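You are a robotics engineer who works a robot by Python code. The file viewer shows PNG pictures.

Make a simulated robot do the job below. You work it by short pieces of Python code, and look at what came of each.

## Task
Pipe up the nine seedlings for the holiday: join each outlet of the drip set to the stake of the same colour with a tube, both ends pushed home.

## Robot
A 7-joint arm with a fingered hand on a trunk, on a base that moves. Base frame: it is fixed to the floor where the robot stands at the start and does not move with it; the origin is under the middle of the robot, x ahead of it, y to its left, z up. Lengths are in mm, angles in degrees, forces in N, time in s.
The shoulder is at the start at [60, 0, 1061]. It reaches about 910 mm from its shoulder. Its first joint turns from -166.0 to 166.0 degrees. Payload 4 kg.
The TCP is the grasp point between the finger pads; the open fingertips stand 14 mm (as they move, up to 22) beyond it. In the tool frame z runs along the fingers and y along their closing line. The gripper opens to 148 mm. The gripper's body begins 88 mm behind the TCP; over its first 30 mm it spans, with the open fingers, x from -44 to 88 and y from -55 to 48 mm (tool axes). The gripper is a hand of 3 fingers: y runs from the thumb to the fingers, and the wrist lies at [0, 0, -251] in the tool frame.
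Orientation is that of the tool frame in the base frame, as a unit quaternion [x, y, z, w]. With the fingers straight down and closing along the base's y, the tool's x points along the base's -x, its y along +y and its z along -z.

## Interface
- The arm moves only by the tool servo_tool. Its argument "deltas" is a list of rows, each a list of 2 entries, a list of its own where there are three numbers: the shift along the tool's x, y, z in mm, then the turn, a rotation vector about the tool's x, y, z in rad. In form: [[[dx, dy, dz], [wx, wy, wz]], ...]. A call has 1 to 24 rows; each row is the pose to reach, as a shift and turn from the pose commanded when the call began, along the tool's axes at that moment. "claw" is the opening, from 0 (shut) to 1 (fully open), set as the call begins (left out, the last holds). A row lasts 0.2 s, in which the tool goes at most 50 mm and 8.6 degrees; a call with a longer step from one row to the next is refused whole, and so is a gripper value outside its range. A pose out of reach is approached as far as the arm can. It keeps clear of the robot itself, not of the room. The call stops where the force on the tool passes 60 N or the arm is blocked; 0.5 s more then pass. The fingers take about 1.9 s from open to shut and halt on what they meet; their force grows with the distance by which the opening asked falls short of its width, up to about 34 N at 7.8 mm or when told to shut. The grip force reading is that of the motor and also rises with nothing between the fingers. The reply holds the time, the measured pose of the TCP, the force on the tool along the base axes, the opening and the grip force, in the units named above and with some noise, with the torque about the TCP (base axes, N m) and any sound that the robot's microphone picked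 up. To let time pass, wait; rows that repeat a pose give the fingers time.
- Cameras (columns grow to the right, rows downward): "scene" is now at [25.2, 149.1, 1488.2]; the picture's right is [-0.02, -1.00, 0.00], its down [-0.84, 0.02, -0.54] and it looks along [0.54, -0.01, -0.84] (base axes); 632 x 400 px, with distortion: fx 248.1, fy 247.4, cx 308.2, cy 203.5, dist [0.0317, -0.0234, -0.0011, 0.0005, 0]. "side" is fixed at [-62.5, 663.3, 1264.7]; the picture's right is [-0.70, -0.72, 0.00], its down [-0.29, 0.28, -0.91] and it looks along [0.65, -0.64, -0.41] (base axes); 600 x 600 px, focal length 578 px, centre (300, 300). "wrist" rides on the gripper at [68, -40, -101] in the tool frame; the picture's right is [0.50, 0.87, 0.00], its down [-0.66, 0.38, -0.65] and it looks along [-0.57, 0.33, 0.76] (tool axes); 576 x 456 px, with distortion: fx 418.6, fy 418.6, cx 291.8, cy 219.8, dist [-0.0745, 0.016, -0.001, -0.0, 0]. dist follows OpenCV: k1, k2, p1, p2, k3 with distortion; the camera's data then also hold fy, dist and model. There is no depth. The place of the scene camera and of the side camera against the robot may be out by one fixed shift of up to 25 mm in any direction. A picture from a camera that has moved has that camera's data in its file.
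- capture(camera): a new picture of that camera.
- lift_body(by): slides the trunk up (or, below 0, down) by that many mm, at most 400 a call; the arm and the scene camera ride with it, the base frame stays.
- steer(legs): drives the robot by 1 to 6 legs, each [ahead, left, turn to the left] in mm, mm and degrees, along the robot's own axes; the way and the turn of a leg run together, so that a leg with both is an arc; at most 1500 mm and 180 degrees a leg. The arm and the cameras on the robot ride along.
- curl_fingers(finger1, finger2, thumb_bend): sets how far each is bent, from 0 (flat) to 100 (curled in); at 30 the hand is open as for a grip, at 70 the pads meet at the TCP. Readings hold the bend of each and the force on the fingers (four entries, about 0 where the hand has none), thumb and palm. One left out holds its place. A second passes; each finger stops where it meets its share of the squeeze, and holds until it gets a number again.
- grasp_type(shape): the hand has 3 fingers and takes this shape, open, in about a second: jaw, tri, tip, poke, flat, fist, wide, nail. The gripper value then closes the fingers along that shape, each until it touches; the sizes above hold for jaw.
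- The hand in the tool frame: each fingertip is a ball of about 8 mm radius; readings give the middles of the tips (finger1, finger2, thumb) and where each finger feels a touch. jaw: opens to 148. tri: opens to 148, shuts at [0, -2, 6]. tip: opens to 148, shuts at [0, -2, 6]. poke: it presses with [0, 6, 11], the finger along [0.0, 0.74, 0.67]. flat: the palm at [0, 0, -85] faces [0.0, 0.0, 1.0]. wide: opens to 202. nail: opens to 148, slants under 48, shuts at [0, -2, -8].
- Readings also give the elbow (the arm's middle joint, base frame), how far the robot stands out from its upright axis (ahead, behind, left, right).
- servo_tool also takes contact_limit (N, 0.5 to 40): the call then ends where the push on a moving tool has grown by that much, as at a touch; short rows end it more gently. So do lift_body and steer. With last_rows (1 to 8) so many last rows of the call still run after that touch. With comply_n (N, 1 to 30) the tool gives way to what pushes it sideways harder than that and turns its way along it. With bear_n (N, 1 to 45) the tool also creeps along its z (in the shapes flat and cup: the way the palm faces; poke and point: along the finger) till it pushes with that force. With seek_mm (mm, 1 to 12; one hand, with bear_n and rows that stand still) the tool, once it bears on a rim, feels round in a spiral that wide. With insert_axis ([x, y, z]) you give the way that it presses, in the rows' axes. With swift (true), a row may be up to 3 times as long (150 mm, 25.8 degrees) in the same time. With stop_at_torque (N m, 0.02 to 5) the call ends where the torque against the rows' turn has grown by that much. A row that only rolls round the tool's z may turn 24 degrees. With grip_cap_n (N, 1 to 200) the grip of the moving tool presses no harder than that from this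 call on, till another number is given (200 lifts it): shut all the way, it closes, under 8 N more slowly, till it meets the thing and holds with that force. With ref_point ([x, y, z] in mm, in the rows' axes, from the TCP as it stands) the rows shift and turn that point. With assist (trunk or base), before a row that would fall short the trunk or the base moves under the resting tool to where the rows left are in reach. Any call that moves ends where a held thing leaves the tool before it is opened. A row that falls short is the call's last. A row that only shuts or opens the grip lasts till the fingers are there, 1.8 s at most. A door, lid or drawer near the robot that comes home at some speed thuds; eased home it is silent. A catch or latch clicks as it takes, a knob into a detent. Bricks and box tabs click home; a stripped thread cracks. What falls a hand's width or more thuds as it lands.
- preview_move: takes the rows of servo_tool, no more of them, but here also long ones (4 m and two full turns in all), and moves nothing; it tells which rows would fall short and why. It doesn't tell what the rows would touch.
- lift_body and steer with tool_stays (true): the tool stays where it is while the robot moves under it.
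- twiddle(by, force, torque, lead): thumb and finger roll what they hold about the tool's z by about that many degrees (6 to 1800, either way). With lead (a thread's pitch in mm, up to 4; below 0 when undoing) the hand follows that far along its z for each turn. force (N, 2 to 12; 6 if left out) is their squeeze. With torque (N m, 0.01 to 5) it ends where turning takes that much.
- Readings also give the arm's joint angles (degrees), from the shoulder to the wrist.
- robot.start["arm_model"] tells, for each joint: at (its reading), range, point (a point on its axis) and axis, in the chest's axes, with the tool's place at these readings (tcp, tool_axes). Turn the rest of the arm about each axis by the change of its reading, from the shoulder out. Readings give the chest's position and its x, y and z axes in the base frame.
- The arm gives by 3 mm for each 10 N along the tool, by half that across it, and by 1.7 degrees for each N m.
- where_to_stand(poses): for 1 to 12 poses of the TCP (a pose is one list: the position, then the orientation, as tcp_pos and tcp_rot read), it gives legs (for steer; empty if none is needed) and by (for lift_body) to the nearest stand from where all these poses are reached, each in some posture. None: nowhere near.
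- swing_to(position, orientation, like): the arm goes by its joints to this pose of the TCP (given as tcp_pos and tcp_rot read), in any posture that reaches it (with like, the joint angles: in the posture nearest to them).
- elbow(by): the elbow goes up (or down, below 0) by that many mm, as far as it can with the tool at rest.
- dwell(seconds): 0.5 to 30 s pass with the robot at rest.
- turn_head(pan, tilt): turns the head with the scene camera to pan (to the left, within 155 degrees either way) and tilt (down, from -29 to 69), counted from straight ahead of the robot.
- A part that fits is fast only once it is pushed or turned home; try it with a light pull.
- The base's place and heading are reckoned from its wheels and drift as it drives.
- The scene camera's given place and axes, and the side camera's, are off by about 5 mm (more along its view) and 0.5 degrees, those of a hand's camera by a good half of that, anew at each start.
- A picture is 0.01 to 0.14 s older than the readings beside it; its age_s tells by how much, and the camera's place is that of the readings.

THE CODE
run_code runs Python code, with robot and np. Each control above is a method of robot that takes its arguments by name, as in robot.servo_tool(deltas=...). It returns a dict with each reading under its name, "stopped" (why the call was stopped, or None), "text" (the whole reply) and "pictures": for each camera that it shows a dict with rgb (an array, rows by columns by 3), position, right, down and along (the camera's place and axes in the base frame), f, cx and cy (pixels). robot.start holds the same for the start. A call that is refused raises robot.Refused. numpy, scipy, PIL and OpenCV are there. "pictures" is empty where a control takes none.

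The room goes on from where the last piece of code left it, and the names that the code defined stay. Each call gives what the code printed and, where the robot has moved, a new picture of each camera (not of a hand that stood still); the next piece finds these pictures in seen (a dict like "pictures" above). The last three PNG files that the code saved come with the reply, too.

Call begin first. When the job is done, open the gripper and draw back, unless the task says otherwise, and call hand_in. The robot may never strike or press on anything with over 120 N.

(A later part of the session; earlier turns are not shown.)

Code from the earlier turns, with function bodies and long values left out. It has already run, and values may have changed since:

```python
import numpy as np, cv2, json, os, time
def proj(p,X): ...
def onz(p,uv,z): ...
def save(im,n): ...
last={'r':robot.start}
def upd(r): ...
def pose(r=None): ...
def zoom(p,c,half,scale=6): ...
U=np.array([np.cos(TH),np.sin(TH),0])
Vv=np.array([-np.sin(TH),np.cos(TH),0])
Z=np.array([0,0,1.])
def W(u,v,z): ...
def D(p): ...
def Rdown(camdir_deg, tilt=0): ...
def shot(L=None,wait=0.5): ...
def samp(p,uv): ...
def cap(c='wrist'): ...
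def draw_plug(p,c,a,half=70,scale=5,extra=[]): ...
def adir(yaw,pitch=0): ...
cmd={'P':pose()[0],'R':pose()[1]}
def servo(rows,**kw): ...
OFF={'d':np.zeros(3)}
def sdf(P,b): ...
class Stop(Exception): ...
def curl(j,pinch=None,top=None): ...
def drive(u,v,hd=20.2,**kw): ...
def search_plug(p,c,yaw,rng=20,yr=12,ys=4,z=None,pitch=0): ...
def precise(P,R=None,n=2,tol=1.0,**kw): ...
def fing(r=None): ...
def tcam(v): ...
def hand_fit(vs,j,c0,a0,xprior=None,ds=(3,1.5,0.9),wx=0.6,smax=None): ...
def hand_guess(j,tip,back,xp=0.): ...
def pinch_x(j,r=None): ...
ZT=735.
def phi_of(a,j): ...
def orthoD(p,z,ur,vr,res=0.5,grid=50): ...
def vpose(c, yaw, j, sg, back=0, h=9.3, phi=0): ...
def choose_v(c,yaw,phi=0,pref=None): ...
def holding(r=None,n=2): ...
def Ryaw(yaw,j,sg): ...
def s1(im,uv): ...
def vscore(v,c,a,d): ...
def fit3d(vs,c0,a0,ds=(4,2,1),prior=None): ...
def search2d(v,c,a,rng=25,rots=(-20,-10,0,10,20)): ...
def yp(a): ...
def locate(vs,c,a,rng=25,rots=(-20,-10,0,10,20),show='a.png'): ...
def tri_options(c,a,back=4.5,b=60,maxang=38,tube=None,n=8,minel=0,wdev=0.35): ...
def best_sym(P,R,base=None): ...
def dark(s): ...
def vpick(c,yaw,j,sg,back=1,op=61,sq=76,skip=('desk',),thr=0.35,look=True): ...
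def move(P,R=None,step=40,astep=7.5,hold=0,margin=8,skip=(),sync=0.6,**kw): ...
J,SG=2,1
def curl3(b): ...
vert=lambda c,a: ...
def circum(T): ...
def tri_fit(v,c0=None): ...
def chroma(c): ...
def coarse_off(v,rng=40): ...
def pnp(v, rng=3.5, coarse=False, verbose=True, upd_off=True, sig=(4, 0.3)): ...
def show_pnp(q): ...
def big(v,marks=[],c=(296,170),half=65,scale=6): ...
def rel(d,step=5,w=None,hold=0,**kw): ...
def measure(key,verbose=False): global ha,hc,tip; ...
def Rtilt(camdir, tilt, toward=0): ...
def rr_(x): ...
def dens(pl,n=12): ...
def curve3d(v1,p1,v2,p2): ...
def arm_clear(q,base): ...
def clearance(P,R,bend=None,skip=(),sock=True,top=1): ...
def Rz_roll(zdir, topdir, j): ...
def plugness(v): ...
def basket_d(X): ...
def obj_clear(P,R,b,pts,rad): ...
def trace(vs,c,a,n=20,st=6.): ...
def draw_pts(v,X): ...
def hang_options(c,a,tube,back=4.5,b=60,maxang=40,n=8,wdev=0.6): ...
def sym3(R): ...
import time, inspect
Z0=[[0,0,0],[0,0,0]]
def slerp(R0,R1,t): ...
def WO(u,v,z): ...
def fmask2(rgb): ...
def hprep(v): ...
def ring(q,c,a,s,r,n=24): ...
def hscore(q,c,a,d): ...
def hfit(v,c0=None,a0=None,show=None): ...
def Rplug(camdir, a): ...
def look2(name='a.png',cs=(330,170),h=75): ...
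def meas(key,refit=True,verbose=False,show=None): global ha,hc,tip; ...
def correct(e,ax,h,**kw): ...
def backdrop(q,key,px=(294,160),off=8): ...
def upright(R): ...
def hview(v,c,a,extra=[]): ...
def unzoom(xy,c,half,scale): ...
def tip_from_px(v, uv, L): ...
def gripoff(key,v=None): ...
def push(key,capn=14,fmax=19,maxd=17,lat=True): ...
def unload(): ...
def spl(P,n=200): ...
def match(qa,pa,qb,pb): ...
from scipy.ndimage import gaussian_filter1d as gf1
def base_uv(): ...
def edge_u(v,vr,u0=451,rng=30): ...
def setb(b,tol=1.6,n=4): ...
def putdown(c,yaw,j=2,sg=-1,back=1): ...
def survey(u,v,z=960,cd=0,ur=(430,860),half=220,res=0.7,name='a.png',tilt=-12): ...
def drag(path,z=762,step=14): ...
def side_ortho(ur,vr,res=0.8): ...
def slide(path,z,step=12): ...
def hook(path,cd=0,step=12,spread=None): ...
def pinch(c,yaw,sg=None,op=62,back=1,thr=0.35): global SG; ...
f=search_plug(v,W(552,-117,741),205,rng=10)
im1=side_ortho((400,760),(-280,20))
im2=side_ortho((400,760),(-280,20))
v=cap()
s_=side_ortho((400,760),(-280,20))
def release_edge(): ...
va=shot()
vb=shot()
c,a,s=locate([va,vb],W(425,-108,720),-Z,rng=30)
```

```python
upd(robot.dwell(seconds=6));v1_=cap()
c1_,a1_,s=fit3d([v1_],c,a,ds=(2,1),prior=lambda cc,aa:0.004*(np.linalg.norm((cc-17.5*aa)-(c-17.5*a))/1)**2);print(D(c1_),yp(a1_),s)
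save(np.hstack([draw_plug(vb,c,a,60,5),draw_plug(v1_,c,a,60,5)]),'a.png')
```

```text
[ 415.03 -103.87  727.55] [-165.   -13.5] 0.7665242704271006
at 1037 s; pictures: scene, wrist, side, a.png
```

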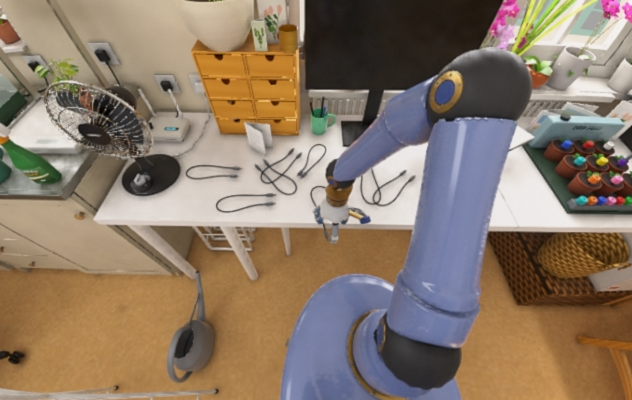

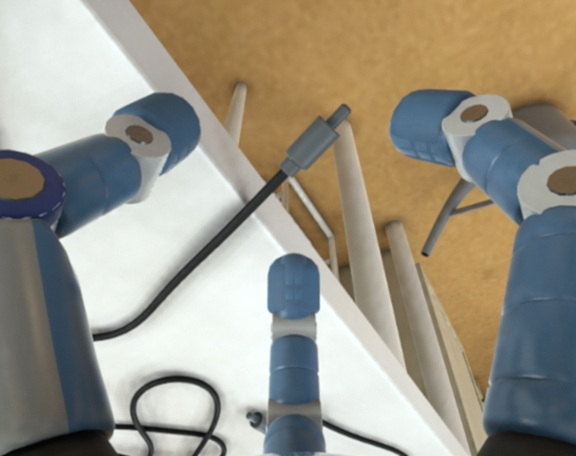

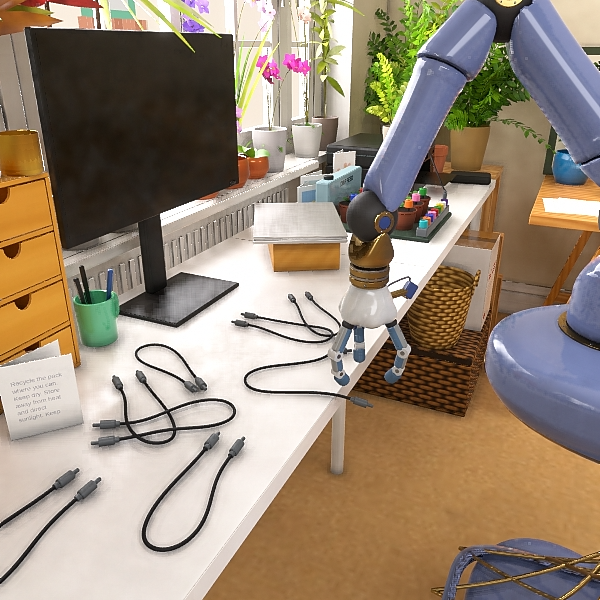

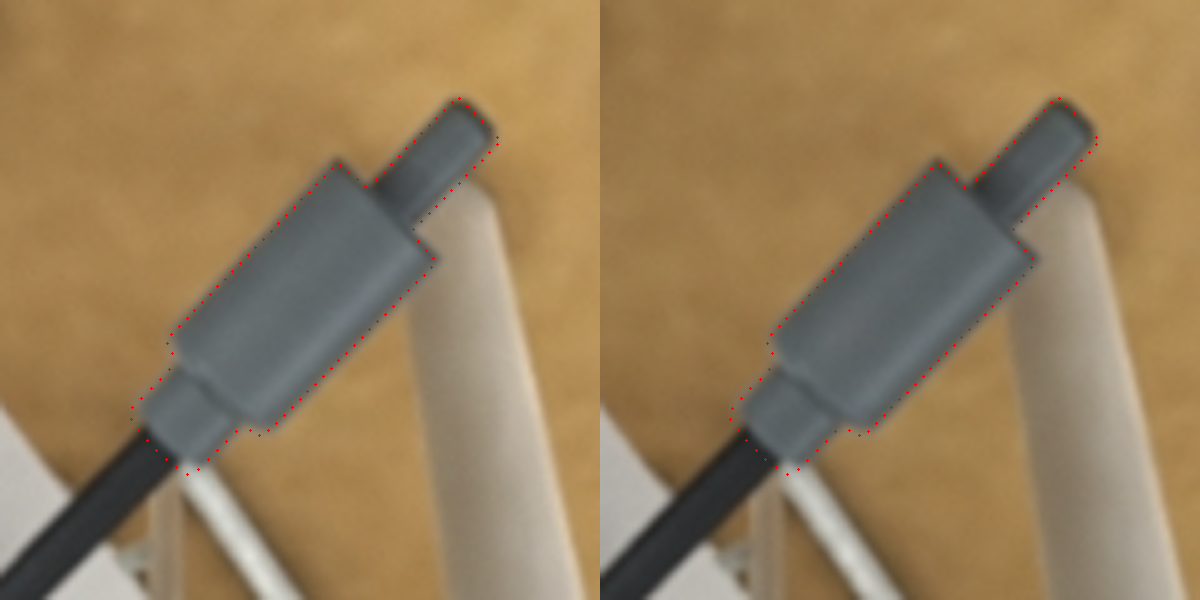

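```python
setb([68,68,68]);Rn_=Rdown(60)
fr=c+a*12;f1t=Rn_.apply(np.array([10,5.8,6.]))
P=fr-f1t+Z*20;move(P+Z*15,Rn_,skip=['desk']);ims=[]
for dz in (0,10,18,26):
    move(P-Z*dz,Rn_,step=3,skip=['desk'],contact_limit=2);ims.append(zoom(cap('side'),(358,395),25,8))
print(clearance(cmd['P'],cmd['R']))
move(P+Z*25,Rn_,step=5,skip=['desk']);upd(robot.dwell(seconds=1));ims.append(zoom(cap('side'),(358,395),25,8))
save(np.hstack(ims),'a.png');setb([52,52,52])
```

```text
(5.7, 'desk', 'f2_1')
at 1052 s; pictures: scene, wrist, side, a.png
```

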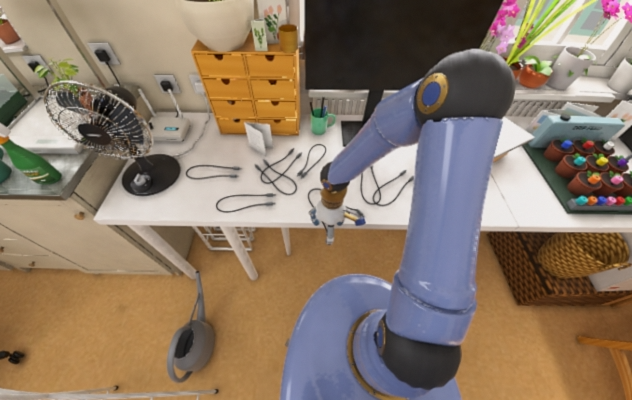

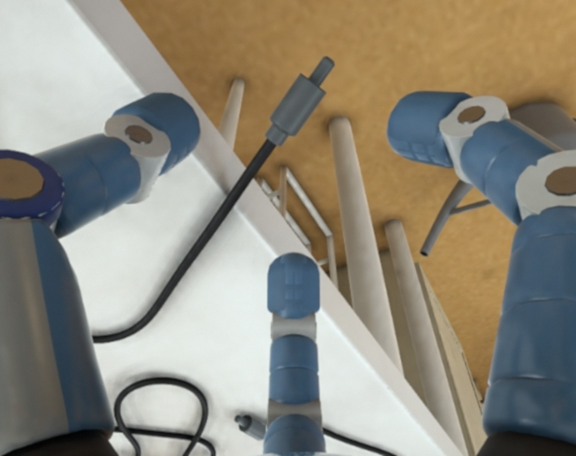

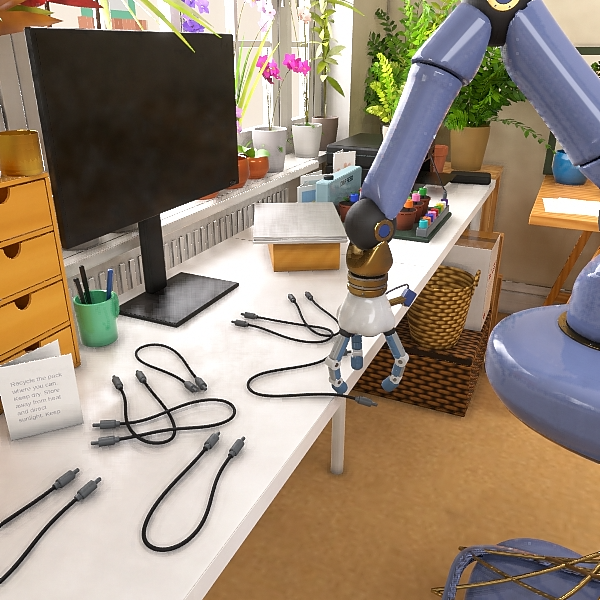

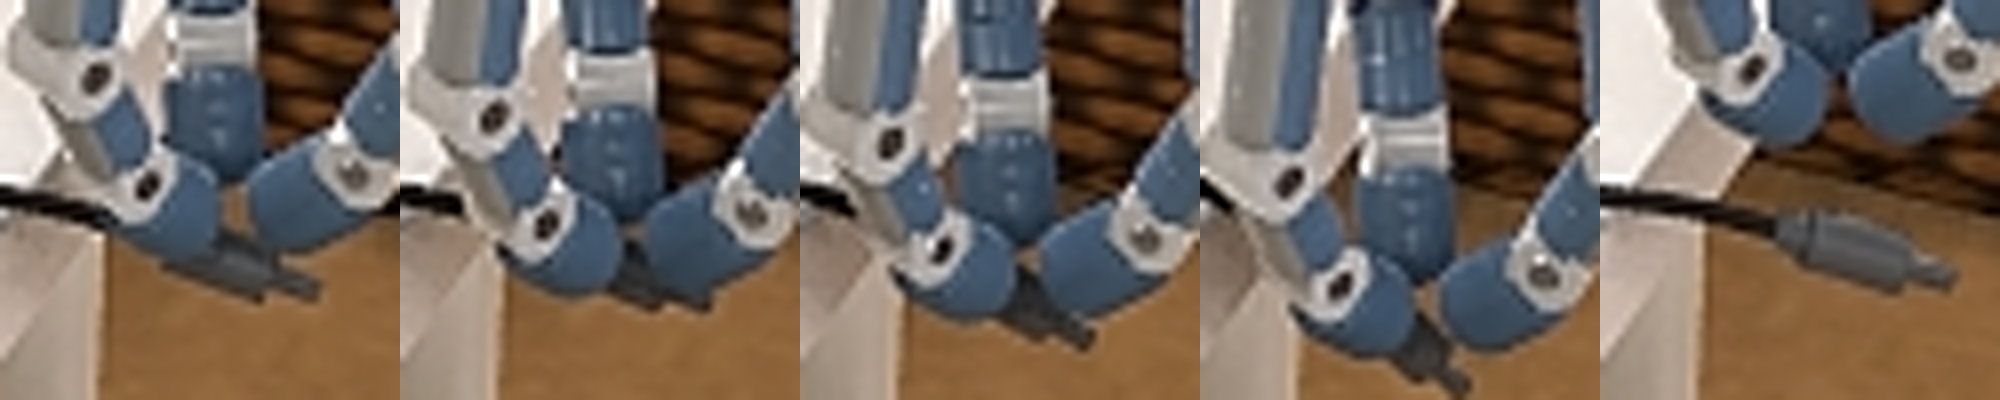

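```python
move(W(412,-115,790),Rdown(0));va=shot()
move(W(415,-125,785),Rdown(60));vb=shot()
c,a,s=locate([va,vb],c,a,rng=20)
setb([68,68,68]);Rn_=Rdown(60);lat=np.cross(Z,a);lat/=np.linalg.norm(lat)   # to the plug's left
tipw=c+a*14;P=tipw+lat*28+Z*6
move(P+Z*30,Rn_,skip=['desk']);move(P,Rn_,step=5);ims=[];ims2=[]
for d in (14,22,30,38):
    move(P-lat*d,Rn_,step=3,contact_limit=2);ims.append(zoom(cap('side'),(358,395),25,8));ims2.append(zoom(cap(),(290,170),100,2))
move(P-lat*20+Z*45,Rn_,step=5,skip=['desk']);upd(robot.dwell(seconds=1));ims.append(zoom(cap('side'),(358,395),25,8));ims2.append(zoom(cap(),(290,170),100,2))
save(np.vstack([np.hstack(ims),np.hstack(ims2)]),'a.png');setb([52,52,52])
```

```text
locate [0.94, 0.91] [array([0., 0.]), array([ 0., -0.])] -> [ 410.23 -112.58  724.5 ] [-157.5  -16.4] 0.76
at 1074 s; pictures: scene, wrist, side, a.png
```

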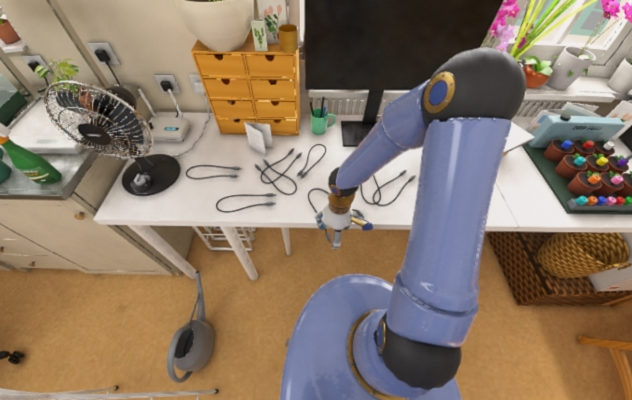

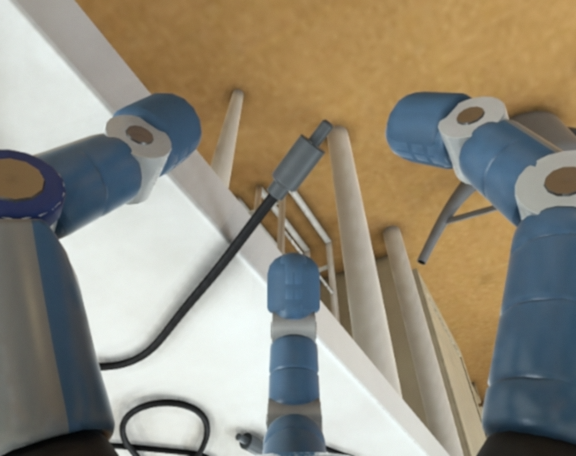

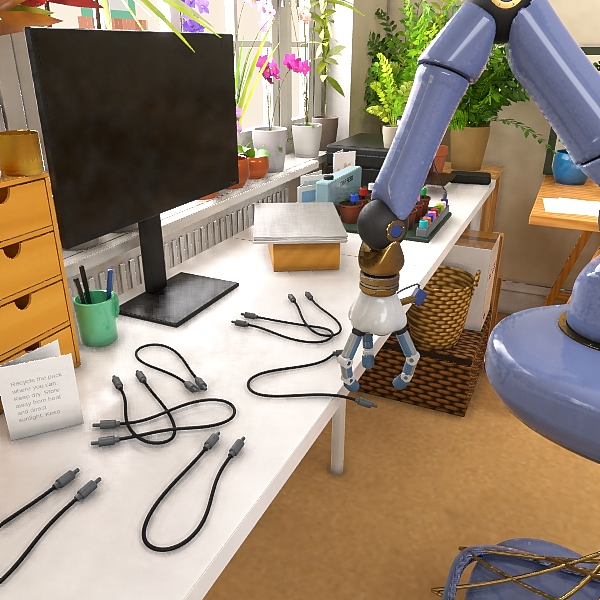

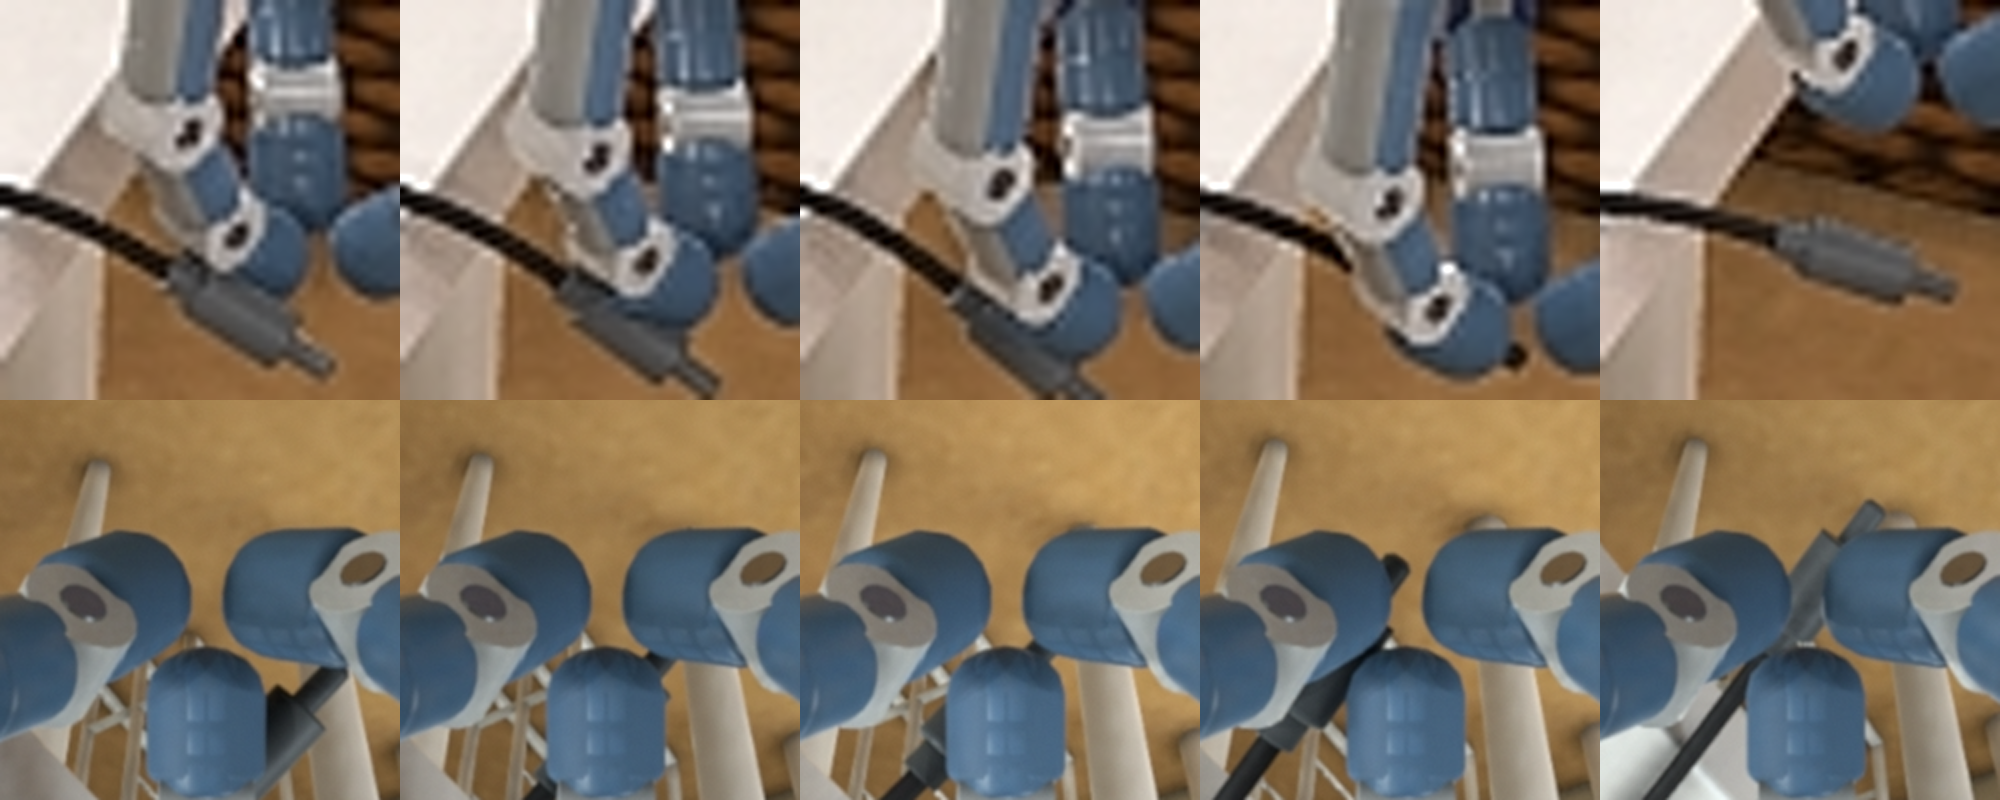

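```python
move(W(412,-115,790),Rdown(0));va=shot()
move(W(415,-125,785),Rdown(60));vb=shot()
c,a,s=locate([va,vb],c,a,rng=20);yw=yp(a)[0]%360
setb([45,45,100]);setb([61,61,100]);SG=-1
P,R=vpose(c,yw,2,SG,1,h=c[2]-ZT+0.5)
move(P+Z*40,R,skip=['desk']);precise(P,R,step=6,contact_limit=3,skip=['desk'])
curl(2,70);curl(2,75);fing();ims=[cap()['rgb']]
tail=c-17.5*a
for dy in (-30,-60):
    P,R=vpose(tail+adir(yw+dy)*17.5,yw+dy,2,SG,1,h=c[2]-ZT+4);print(clearance(P,R));move(P,R,step=6,astep=5,margin=1);ims.append(cap()['rgb'])
save(np.hstack(ims),'a.png');fing()
```

```text
locate [0.93, 0.87] [array([-0.7, -1.5]), array([-0.8,  1.4])] -> [ 410.28 -109.22  723.93] [-159.  -19.] 0.67
  bend [66.0, 67.0, 100.0] tips [[13.0, 4.1, 8.3], [-11.7, 2.6, 7.4], [0.4, 28.3, -39.4]] touch [[7.3, 3.8, 6.8], [-6.1, 4.0, 6.8], None] ff [5.6, 5.4, 0.0, 0.0, 0.0, 0.0] F [-0.7, -0.6, -0.3] gf 5.2
(21.8, 'desk', 'f1_2')
(11.4, 'desk', 'f1_2')
  bend [66.0, 67.0, 100.0] tips [[12.3, 3.3, 7.8], [-12.6, 4.3, 7.7], [0.3, 26.3, -41.4]] touch [[6.8, 4.8, 7.3], [-6.0, 3.9, 6.8], None] ff [5.5, 5.7, 0.1, 0.1, 0.0, 0.1] F [-0.2, 0.2, -0.1] gf 5.1
at 1097 s; pictures: scene, wrist, side, a.png
```

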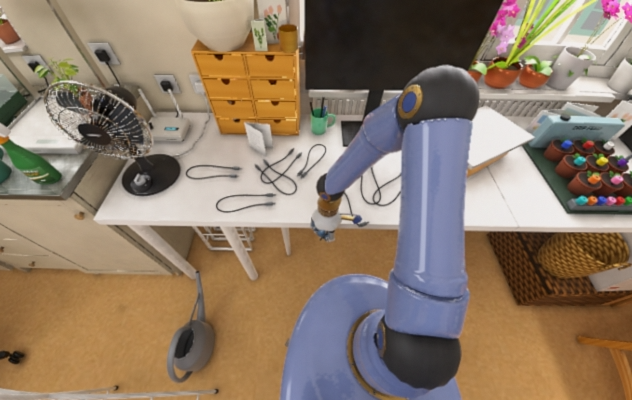

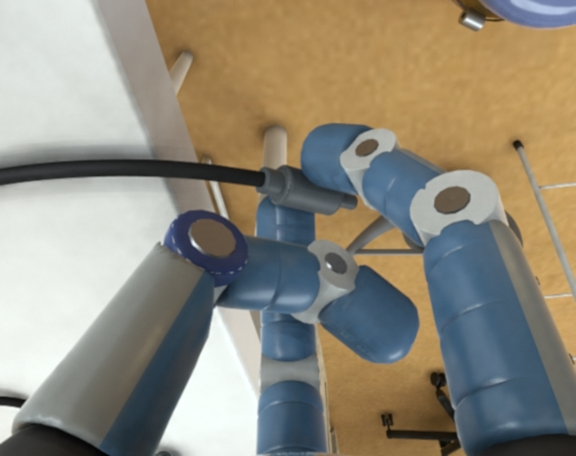

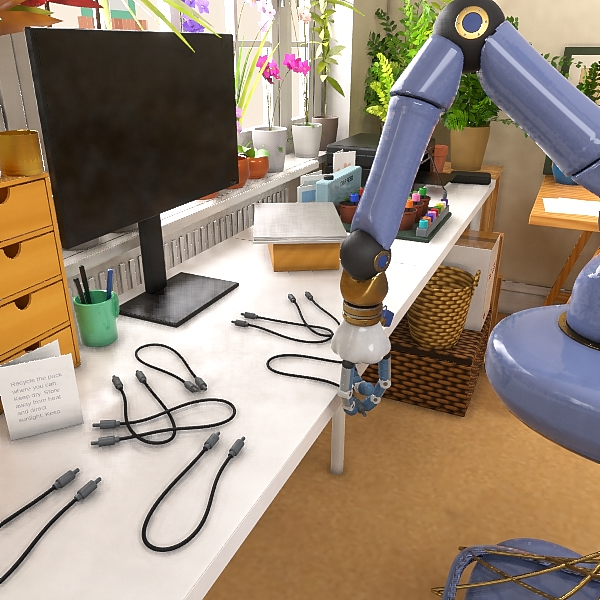

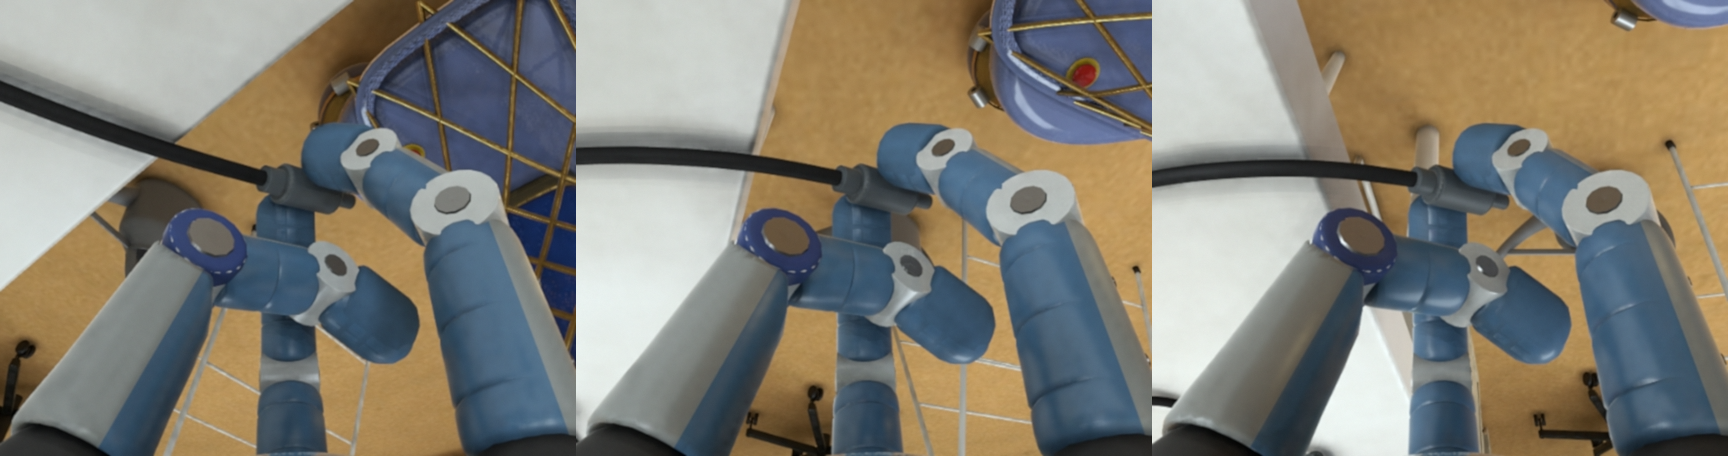

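```python
s1_=cap('scene');im1=side_ortho((400,760),(-300,20))
P,R=vpose(tail+adir(yw+15)*17.5+U*4,yw+15,2,SG,1,h=c[2]-ZT+10);move(P,R,step=6,astep=6,margin=1)
im2=side_ortho((400,760),(-300,20))
save(np.hstack([im1,im2]),'b.png');fing()
```

```text
bend [66.0, 67.0, 100.0] tips [[12.3, 3.3, 7.8], [-11.0, 2.7, 7.9], [0.3, 26.3, -41.4]] touch [[7.1, 3.6, 7.0], [-6.3, 3.6, 7.1], None] ff [5.7, 5.7, 0.0, 0.0, 0.0, 0.0] F [0.3, 1.3, 0.3] gf 5.7
at 1104 s; pictures: scene, wrist, side, b.png
```

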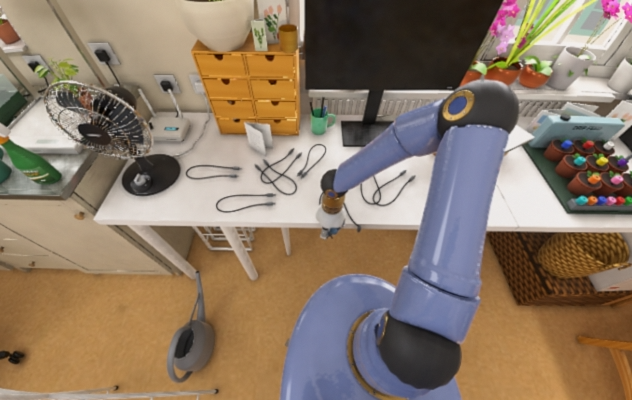

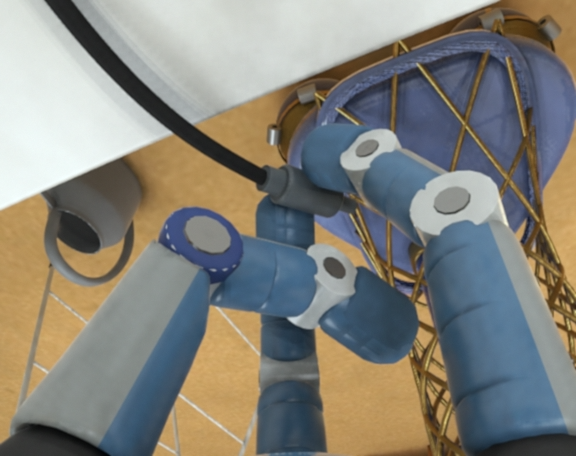

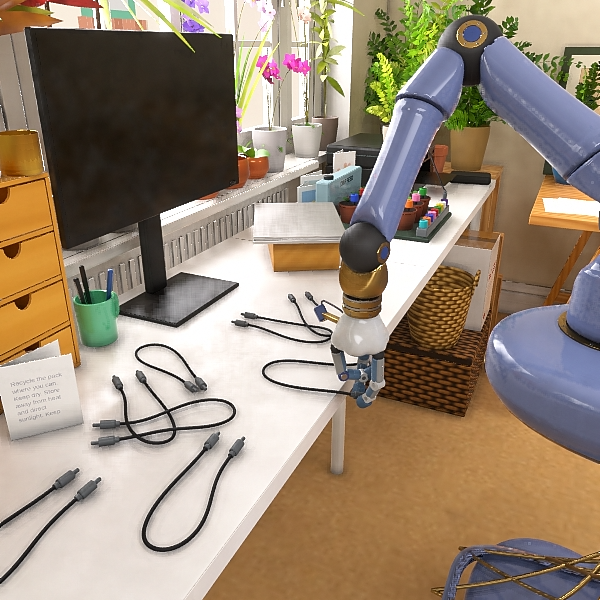

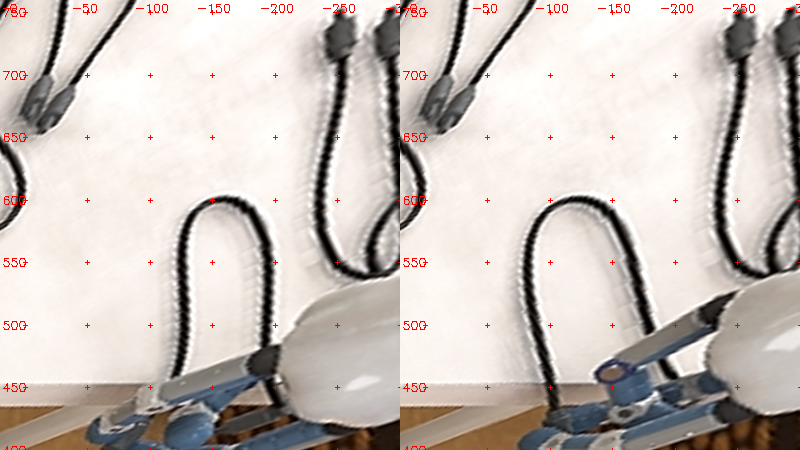

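```python
s1_=seen['scene'];im1=zoom(s1_,(350,222),30,10)
drag([(425,-108,200)],z=757,step=10);drag([(480,-100,190)],z=757,step=16)
s1_=cap('scene');im2=zoom(s1_,(350,222),30,10)
save(np.hstack([im1,im2]),'a.png');save(side_ortho((400,760),(-300,20)),'b.png');fing()
```

```text
bend [66.0, 67.0, 100.0] tips [[12.3, 3.3, 7.8], [-11.0, 2.7, 7.9], [0.3, 26.3, -41.4]] touch [[7.3, 4.2, 7.0], [-6.3, 3.8, 6.7], None] ff [5.5, 5.6, 0.1, 0.1, 0.0, 0.0] F [0.5, 0.5, -0.3] gf 5.3
at 1107 s; pictures: scene, wrist, side, a.png, b.png
```

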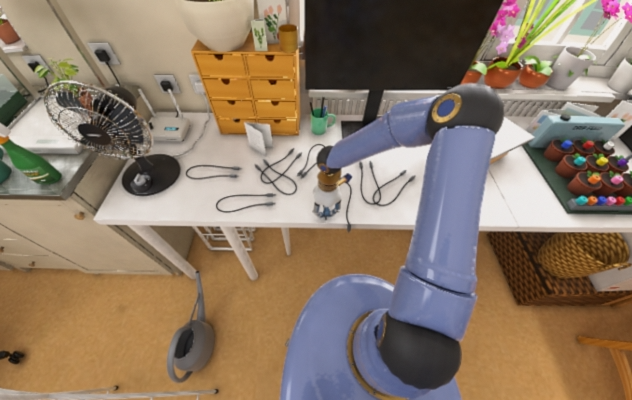

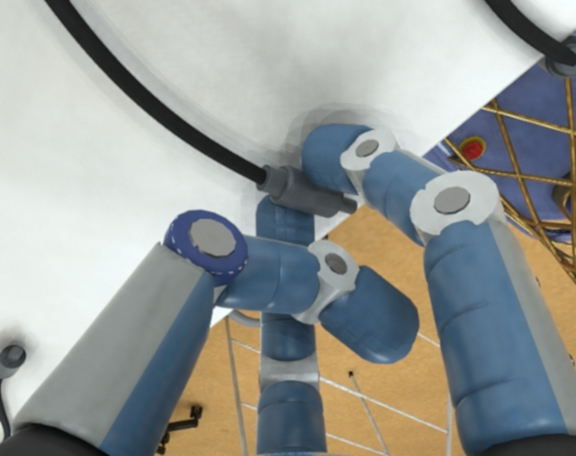

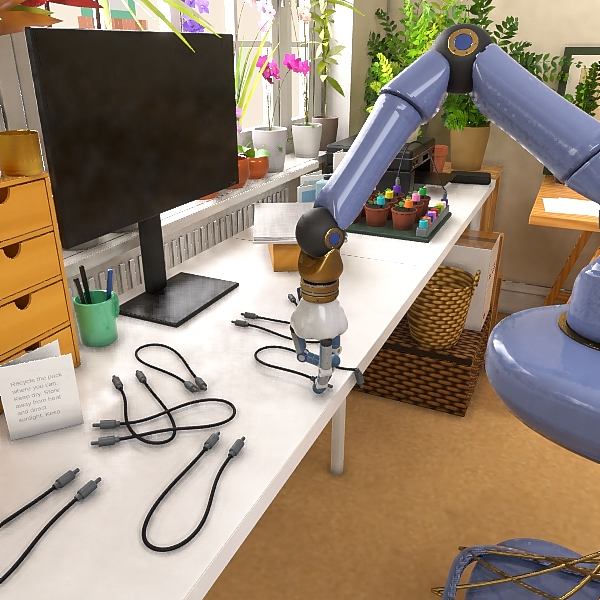

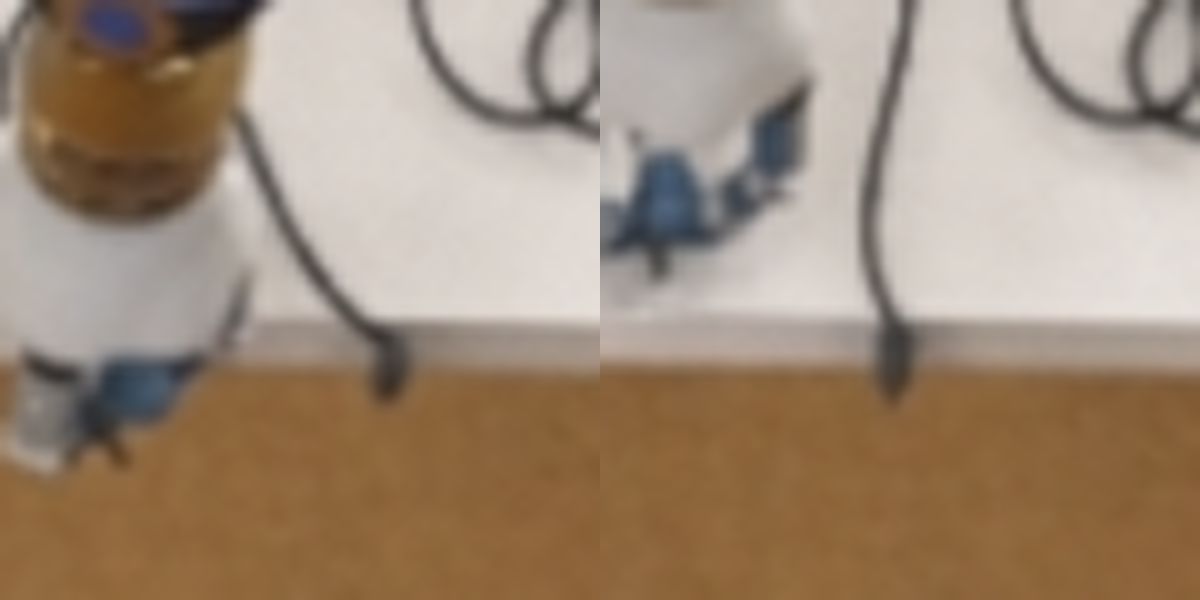

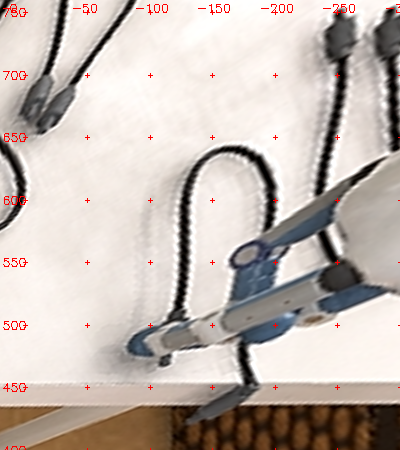

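```python
drag([(474,-92,150),(470,-90,130)],z=755,step=10)
s1_=cap('scene');im1=zoom(s1_,(345,222),30,8);im2=side_ortho((380,764),(-300,20))
save(np.hstack([im1,im2]),'b.png');fing()
```

```text
bend [66.0, 67.0, 100.0] tips [[12.3, 3.3, 7.8], [-11.0, 2.7, 7.9], [0.3, 26.3, -41.4]] touch [[6.1, 3.7, 6.7], [-6.6, 4.2, 6.9], None] ff [5.5, 5.6, 0.1, 0.0, 0.2, 0.0] F [-1.2, -0.2, -0.1] gf 5.5
at 1110 s; pictures: scene, wrist, side, b.png
```

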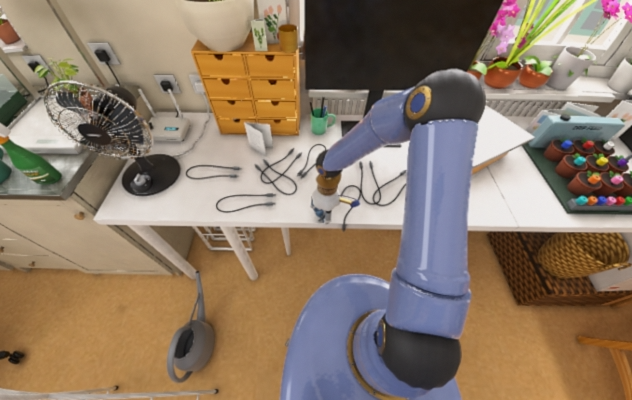

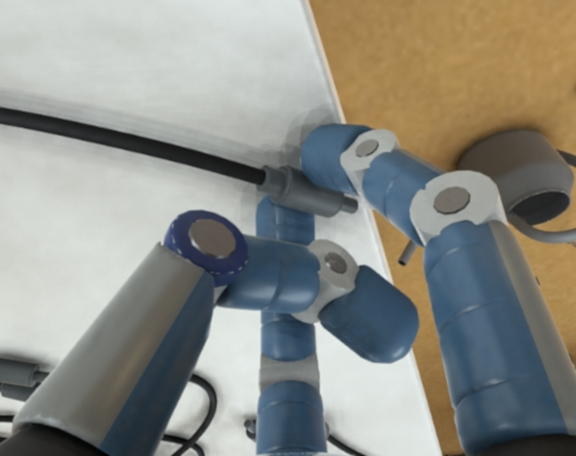

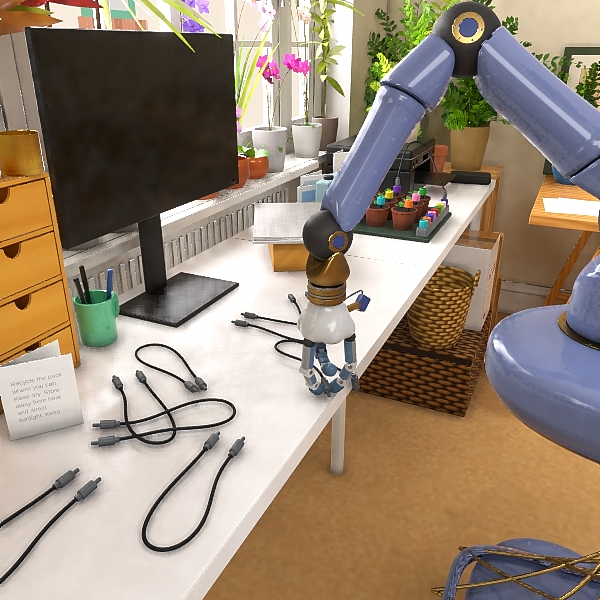

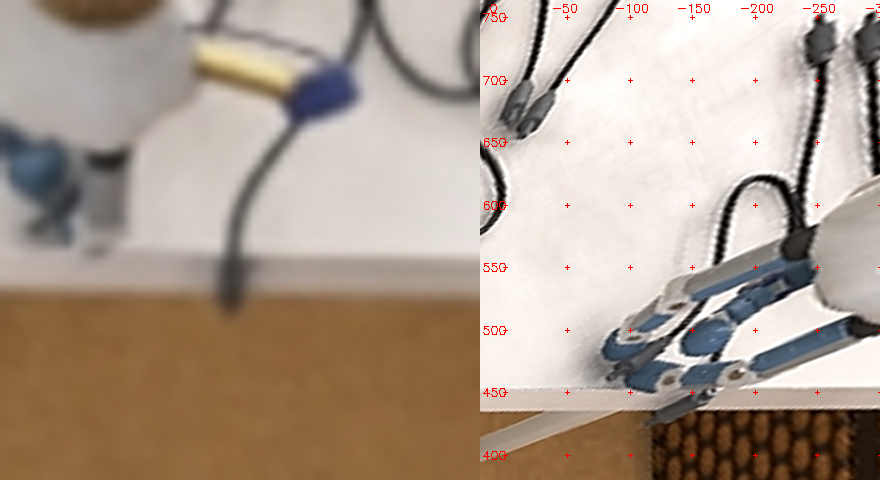

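```python
drag([(452,-82,135)],z=755,step=10);drag([(470,-52,125),(484,-35,120)],z=754,step=12)
move(cmd['P']-Z*4,step=2,skip=['desk'],contact_limit=3);fing();curl(2,62);rel(Z*50,step=12)
setb([45,45,100]);setb([52,52,52])
move(W(425,-160,800),Rdown(0));va=shot()
move(W(425,-175,790),Rdown(60));vb=shot()
save(np.hstack([va['rgb'],vb['rgb']]),'b.png')
c,a,s=locate([va,vb],W(432,-160,718),-Z,rng=30)
```

```text
bend [66.0, 67.0, 100.0] tips [[12.3, 3.3, 7.8], [-11.0, 2.7, 7.9], [0.1, 26.7, -39.9]] touch [[6.9, 5.1, 7.8], [-6.0, 4.4, 7.2], None] ff [6.4, 5.5, 0.0, 0.0, 0.0, 0.0] F [0.6, 0.6, 1.7] gf 6.1
locate [0.81, 0.81] [array([0. , 0.1]), array([ 0. , -0.1])] -> [ 434.08 -171.85  727.54] [ 28.6 -87.7] 0.68
at 1127 s; pictures: scene, wrist, side, b.png, a.png
```

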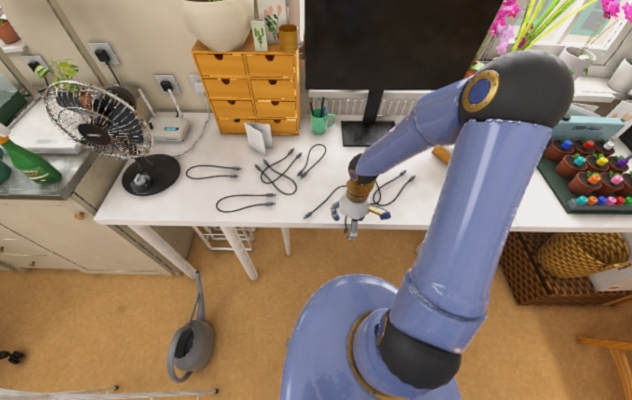

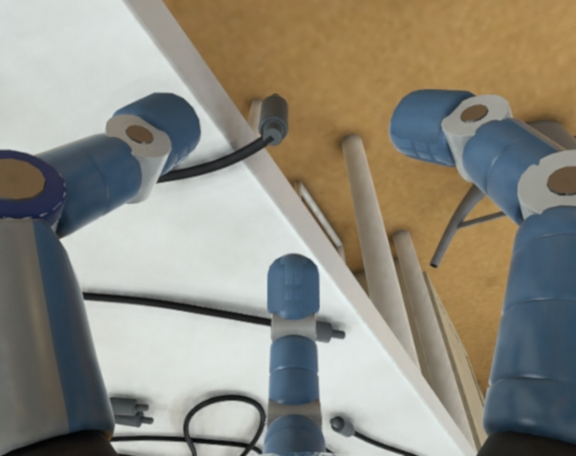

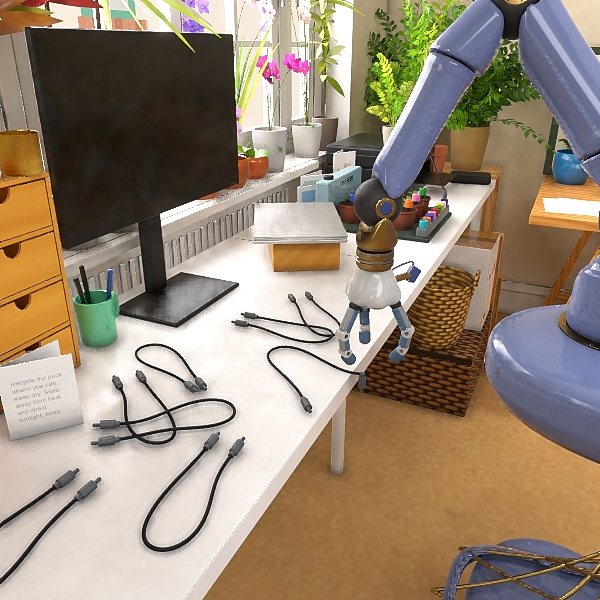

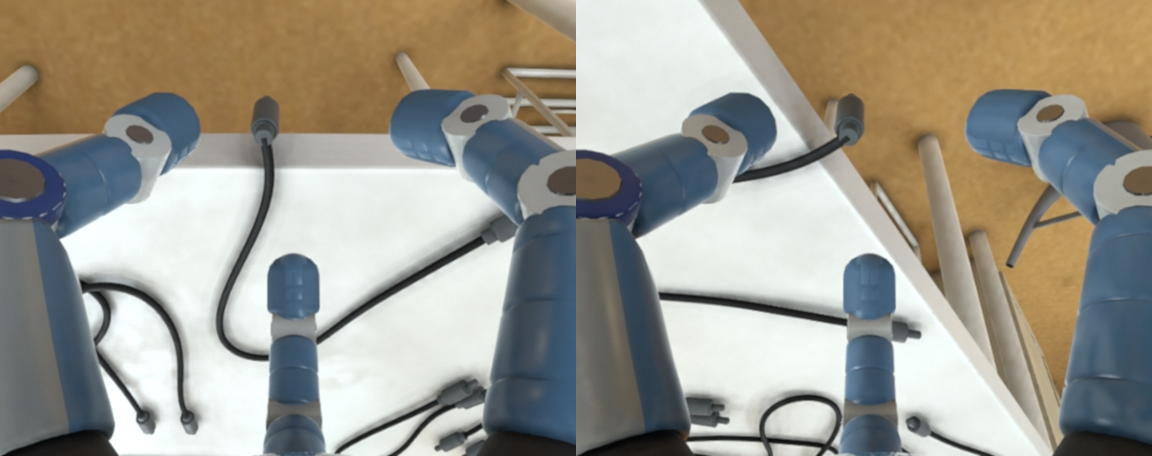

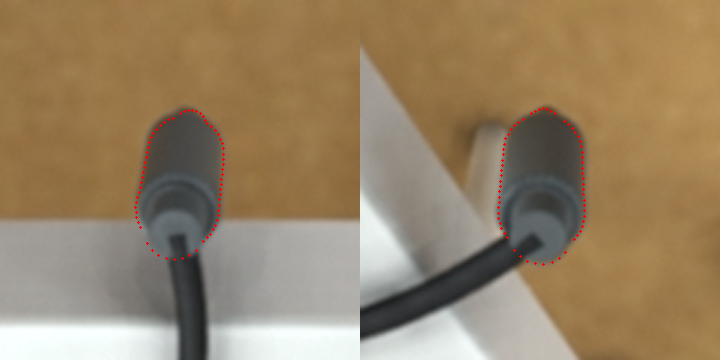

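```python
def fit_dangle(vs,c):
    pr=lambda c,a:0.002*np.degrees(np.arccos(np.clip(-a[2],-1,1)))**2+0.004*((c[2]-719.5)/2)**2
    c0=np.mean([onz(v,proj(v,c),719.5) for v in vs],axis=0)
    return fit3d(vs,c0,-Z,ds=(2,1),prior=pr)
c,a,s=fit_dangle([va,vb],c);print(D(c),yp(a),s);save(np.hstack([draw_plug(v,c,a,40,5) for v in (va,vb)]),'a.png')
def edge_top(v,vv_,u0=453):
    us=np.arange(u0-14,u0+14,0.2);out=[]
    for w in vv_:
        uv=proj(v,us[:,None]*U+w*Vv+ZT*Z);b=samp(v,uv).mean(1);g=gf1(b,4,order=1);out.append(us[np.argmax(g[8:-8])+8])
    return np.array(out)
E=edge_top(va,np.linspace(-160,-120,7));print(E);E2=edge_top(vb,np.linspace(-150,-100,7));print(E2)
```

```text
[ 434.3  -171.78  726.77] [  9.  -88.3] 0.6139285990403868
[455.4 455.4 455.6 455.6 455.6 455.6 455.4]
[442.6 442.8 442.8 443.  443.2 443.2 443.2]
at 1127 s; pictures: a.png
```

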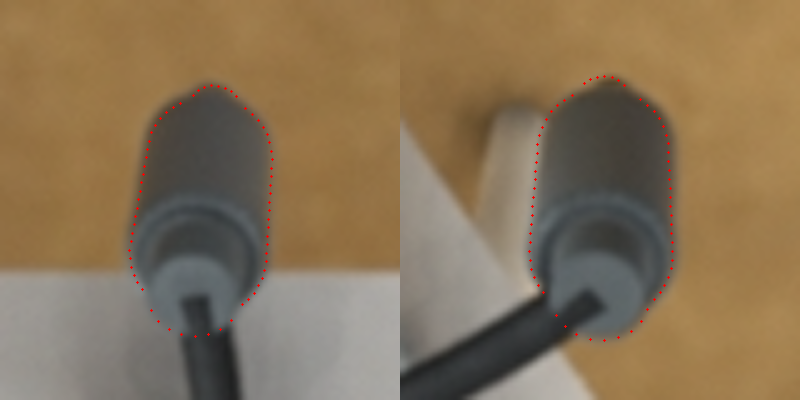

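```python
OFF['d']=U*4.5
def close3(capn=6,seq=(64.5,66.5,68.3)):
    for b in seq: curl3(b)
    servo([Z0]*2,claw=0,grip_cap_n=4);servo([Z0]*2,claw=0,grip_cap_n=capn);fing()
def tripod_down(c,cd=60,b=62,out=2.5,dz=9.5):
    R=Rdown(cd);P=c+Z*dz-U*out;setb([b,b,b]);print('clear',clearance(P,R))
    precise(P+Z*28,R,skip=['desk']);r=move(P,R,step=3,contact_limit=2,margin=None)
    v=shot();im=draw_plug(v,c,-Z,60,4);print(r['stopped'],D(pose()[0]-P))
    if r['stopped']: save(im,'a.png');raise Stop('touch')
    close3();v=cap();save(np.hstack([im,big(v,half=60,scale=4)]),'a.png');return v
v=tripod_down(c)
```

```text
clear (2.6, 'desk', 'f1_2')
None [-1.23  0.89 -1.87]
  bend [69.0, 67.0, 67.0] tips [[9.4, 5.2, 5.5], [-11.4, 6.9, 7.4], [0.5, -13.3, 6.2]] touch [[4.2, 0.8, 6.0], [-6.7, 3.5, 7.0], [-1.0, -8.4, 5.6]] ff [2.2, 5.2, 0.0, 0.1, 5.1, 0.0] F [0.8, 0.3, -0.9] gf 4.6
at 1138 s; pictures: scene, wrist, side, a.png
```

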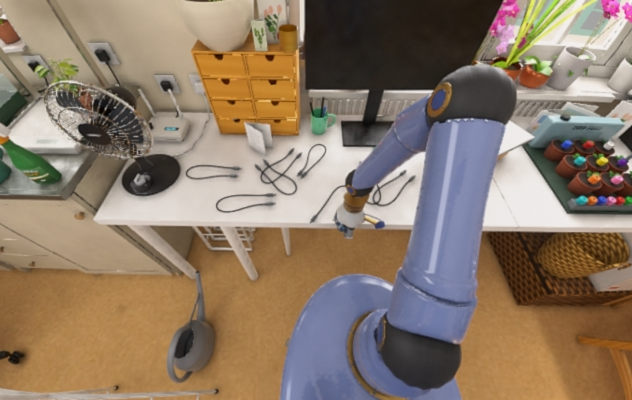

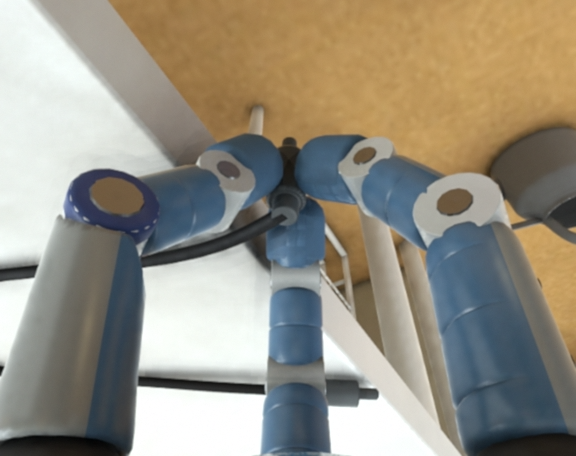

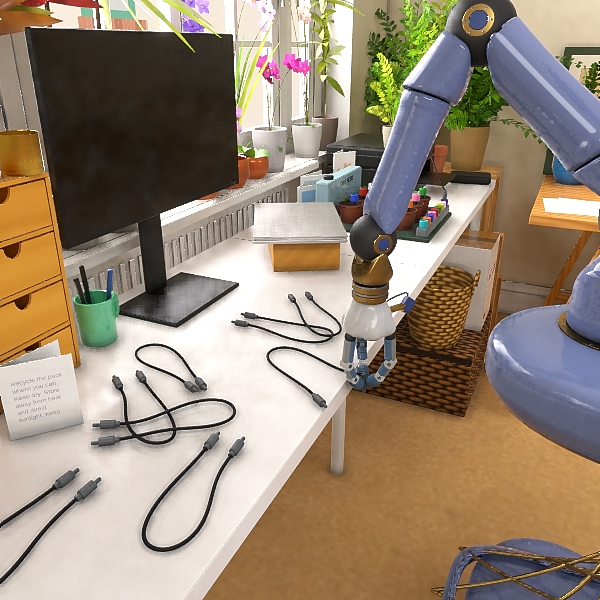

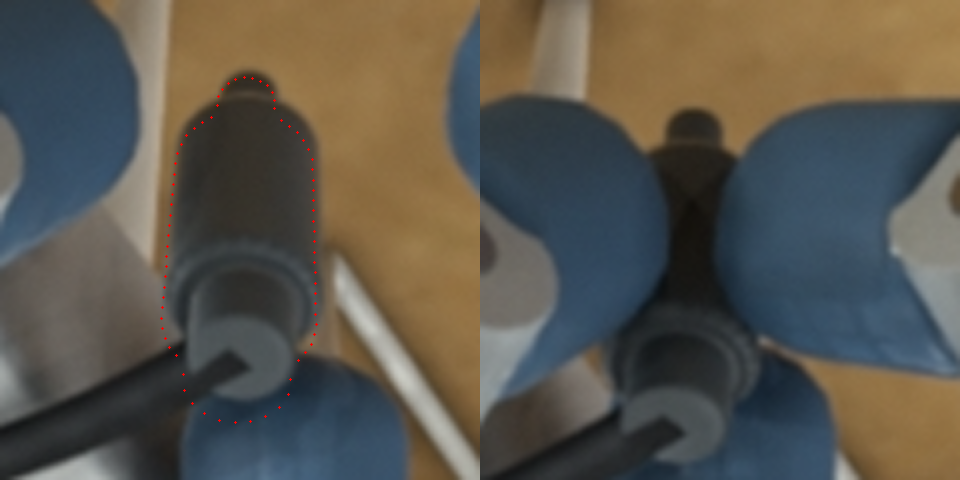

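```python
rel(Z*30-U*4,step=8);servo([Z0]*2,claw=0,grip_cap_n=6);fing();im0=big(cap(),half=60,scale=4)
move(W(470,-150,900),Rdown(30),step=25);move(W(490,-120,1145),Rdown(0),step=30);fing()
v=shot();hc,ha,s,cc,rr=tri_fit(v);print(hc,ha,s,cc,rr)
save(np.hstack([im0,draw_plug(tcam(v),hc,ha,60,4)]),'a.png');print(last['r']['joint angles'])
```

```text
bend [69.0, 67.0, 67.0] tips [[8.6, 4.3, 5.5], [-11.4, 6.9, 7.4], [0.5, -13.3, 6.2]] touch [[2.8, 1.0, 6.1], [-6.8, 3.2, 6.7], [-0.4, -8.0, 6.2]] ff [1.6, 5.4, 0.0, 0.0, 5.7, 0.0] F [-0.5, -1.0, 0.0] gf 4.1
  bend [70.0, 67.0, 68.0] tips [[7.5, 4.3, 6.1], [-9.8, 8.3, 6.6], [0.1, -14.3, 6.9]] touch [[2.7, 1.1, 6.1], [-7.2, 2.9, 7.5], [-1.1, -7.9, 5.8]] ff [4.0, 5.6, 0.0, 0.0, 5.5, 0.0] F [0.4, -0.2, -1.0] gf 4.5
[-2.09 -1.78 12.73] [0.11 0.04 0.99] 0.4758120596244235 [-3.13 -1.8 ] 12.107848916754605
[14.1, 13.8, 31.9, 80.7, -7.3, 87.7, -42.5]
at 1150 s; pictures: scene, wrist, side, a.png
```

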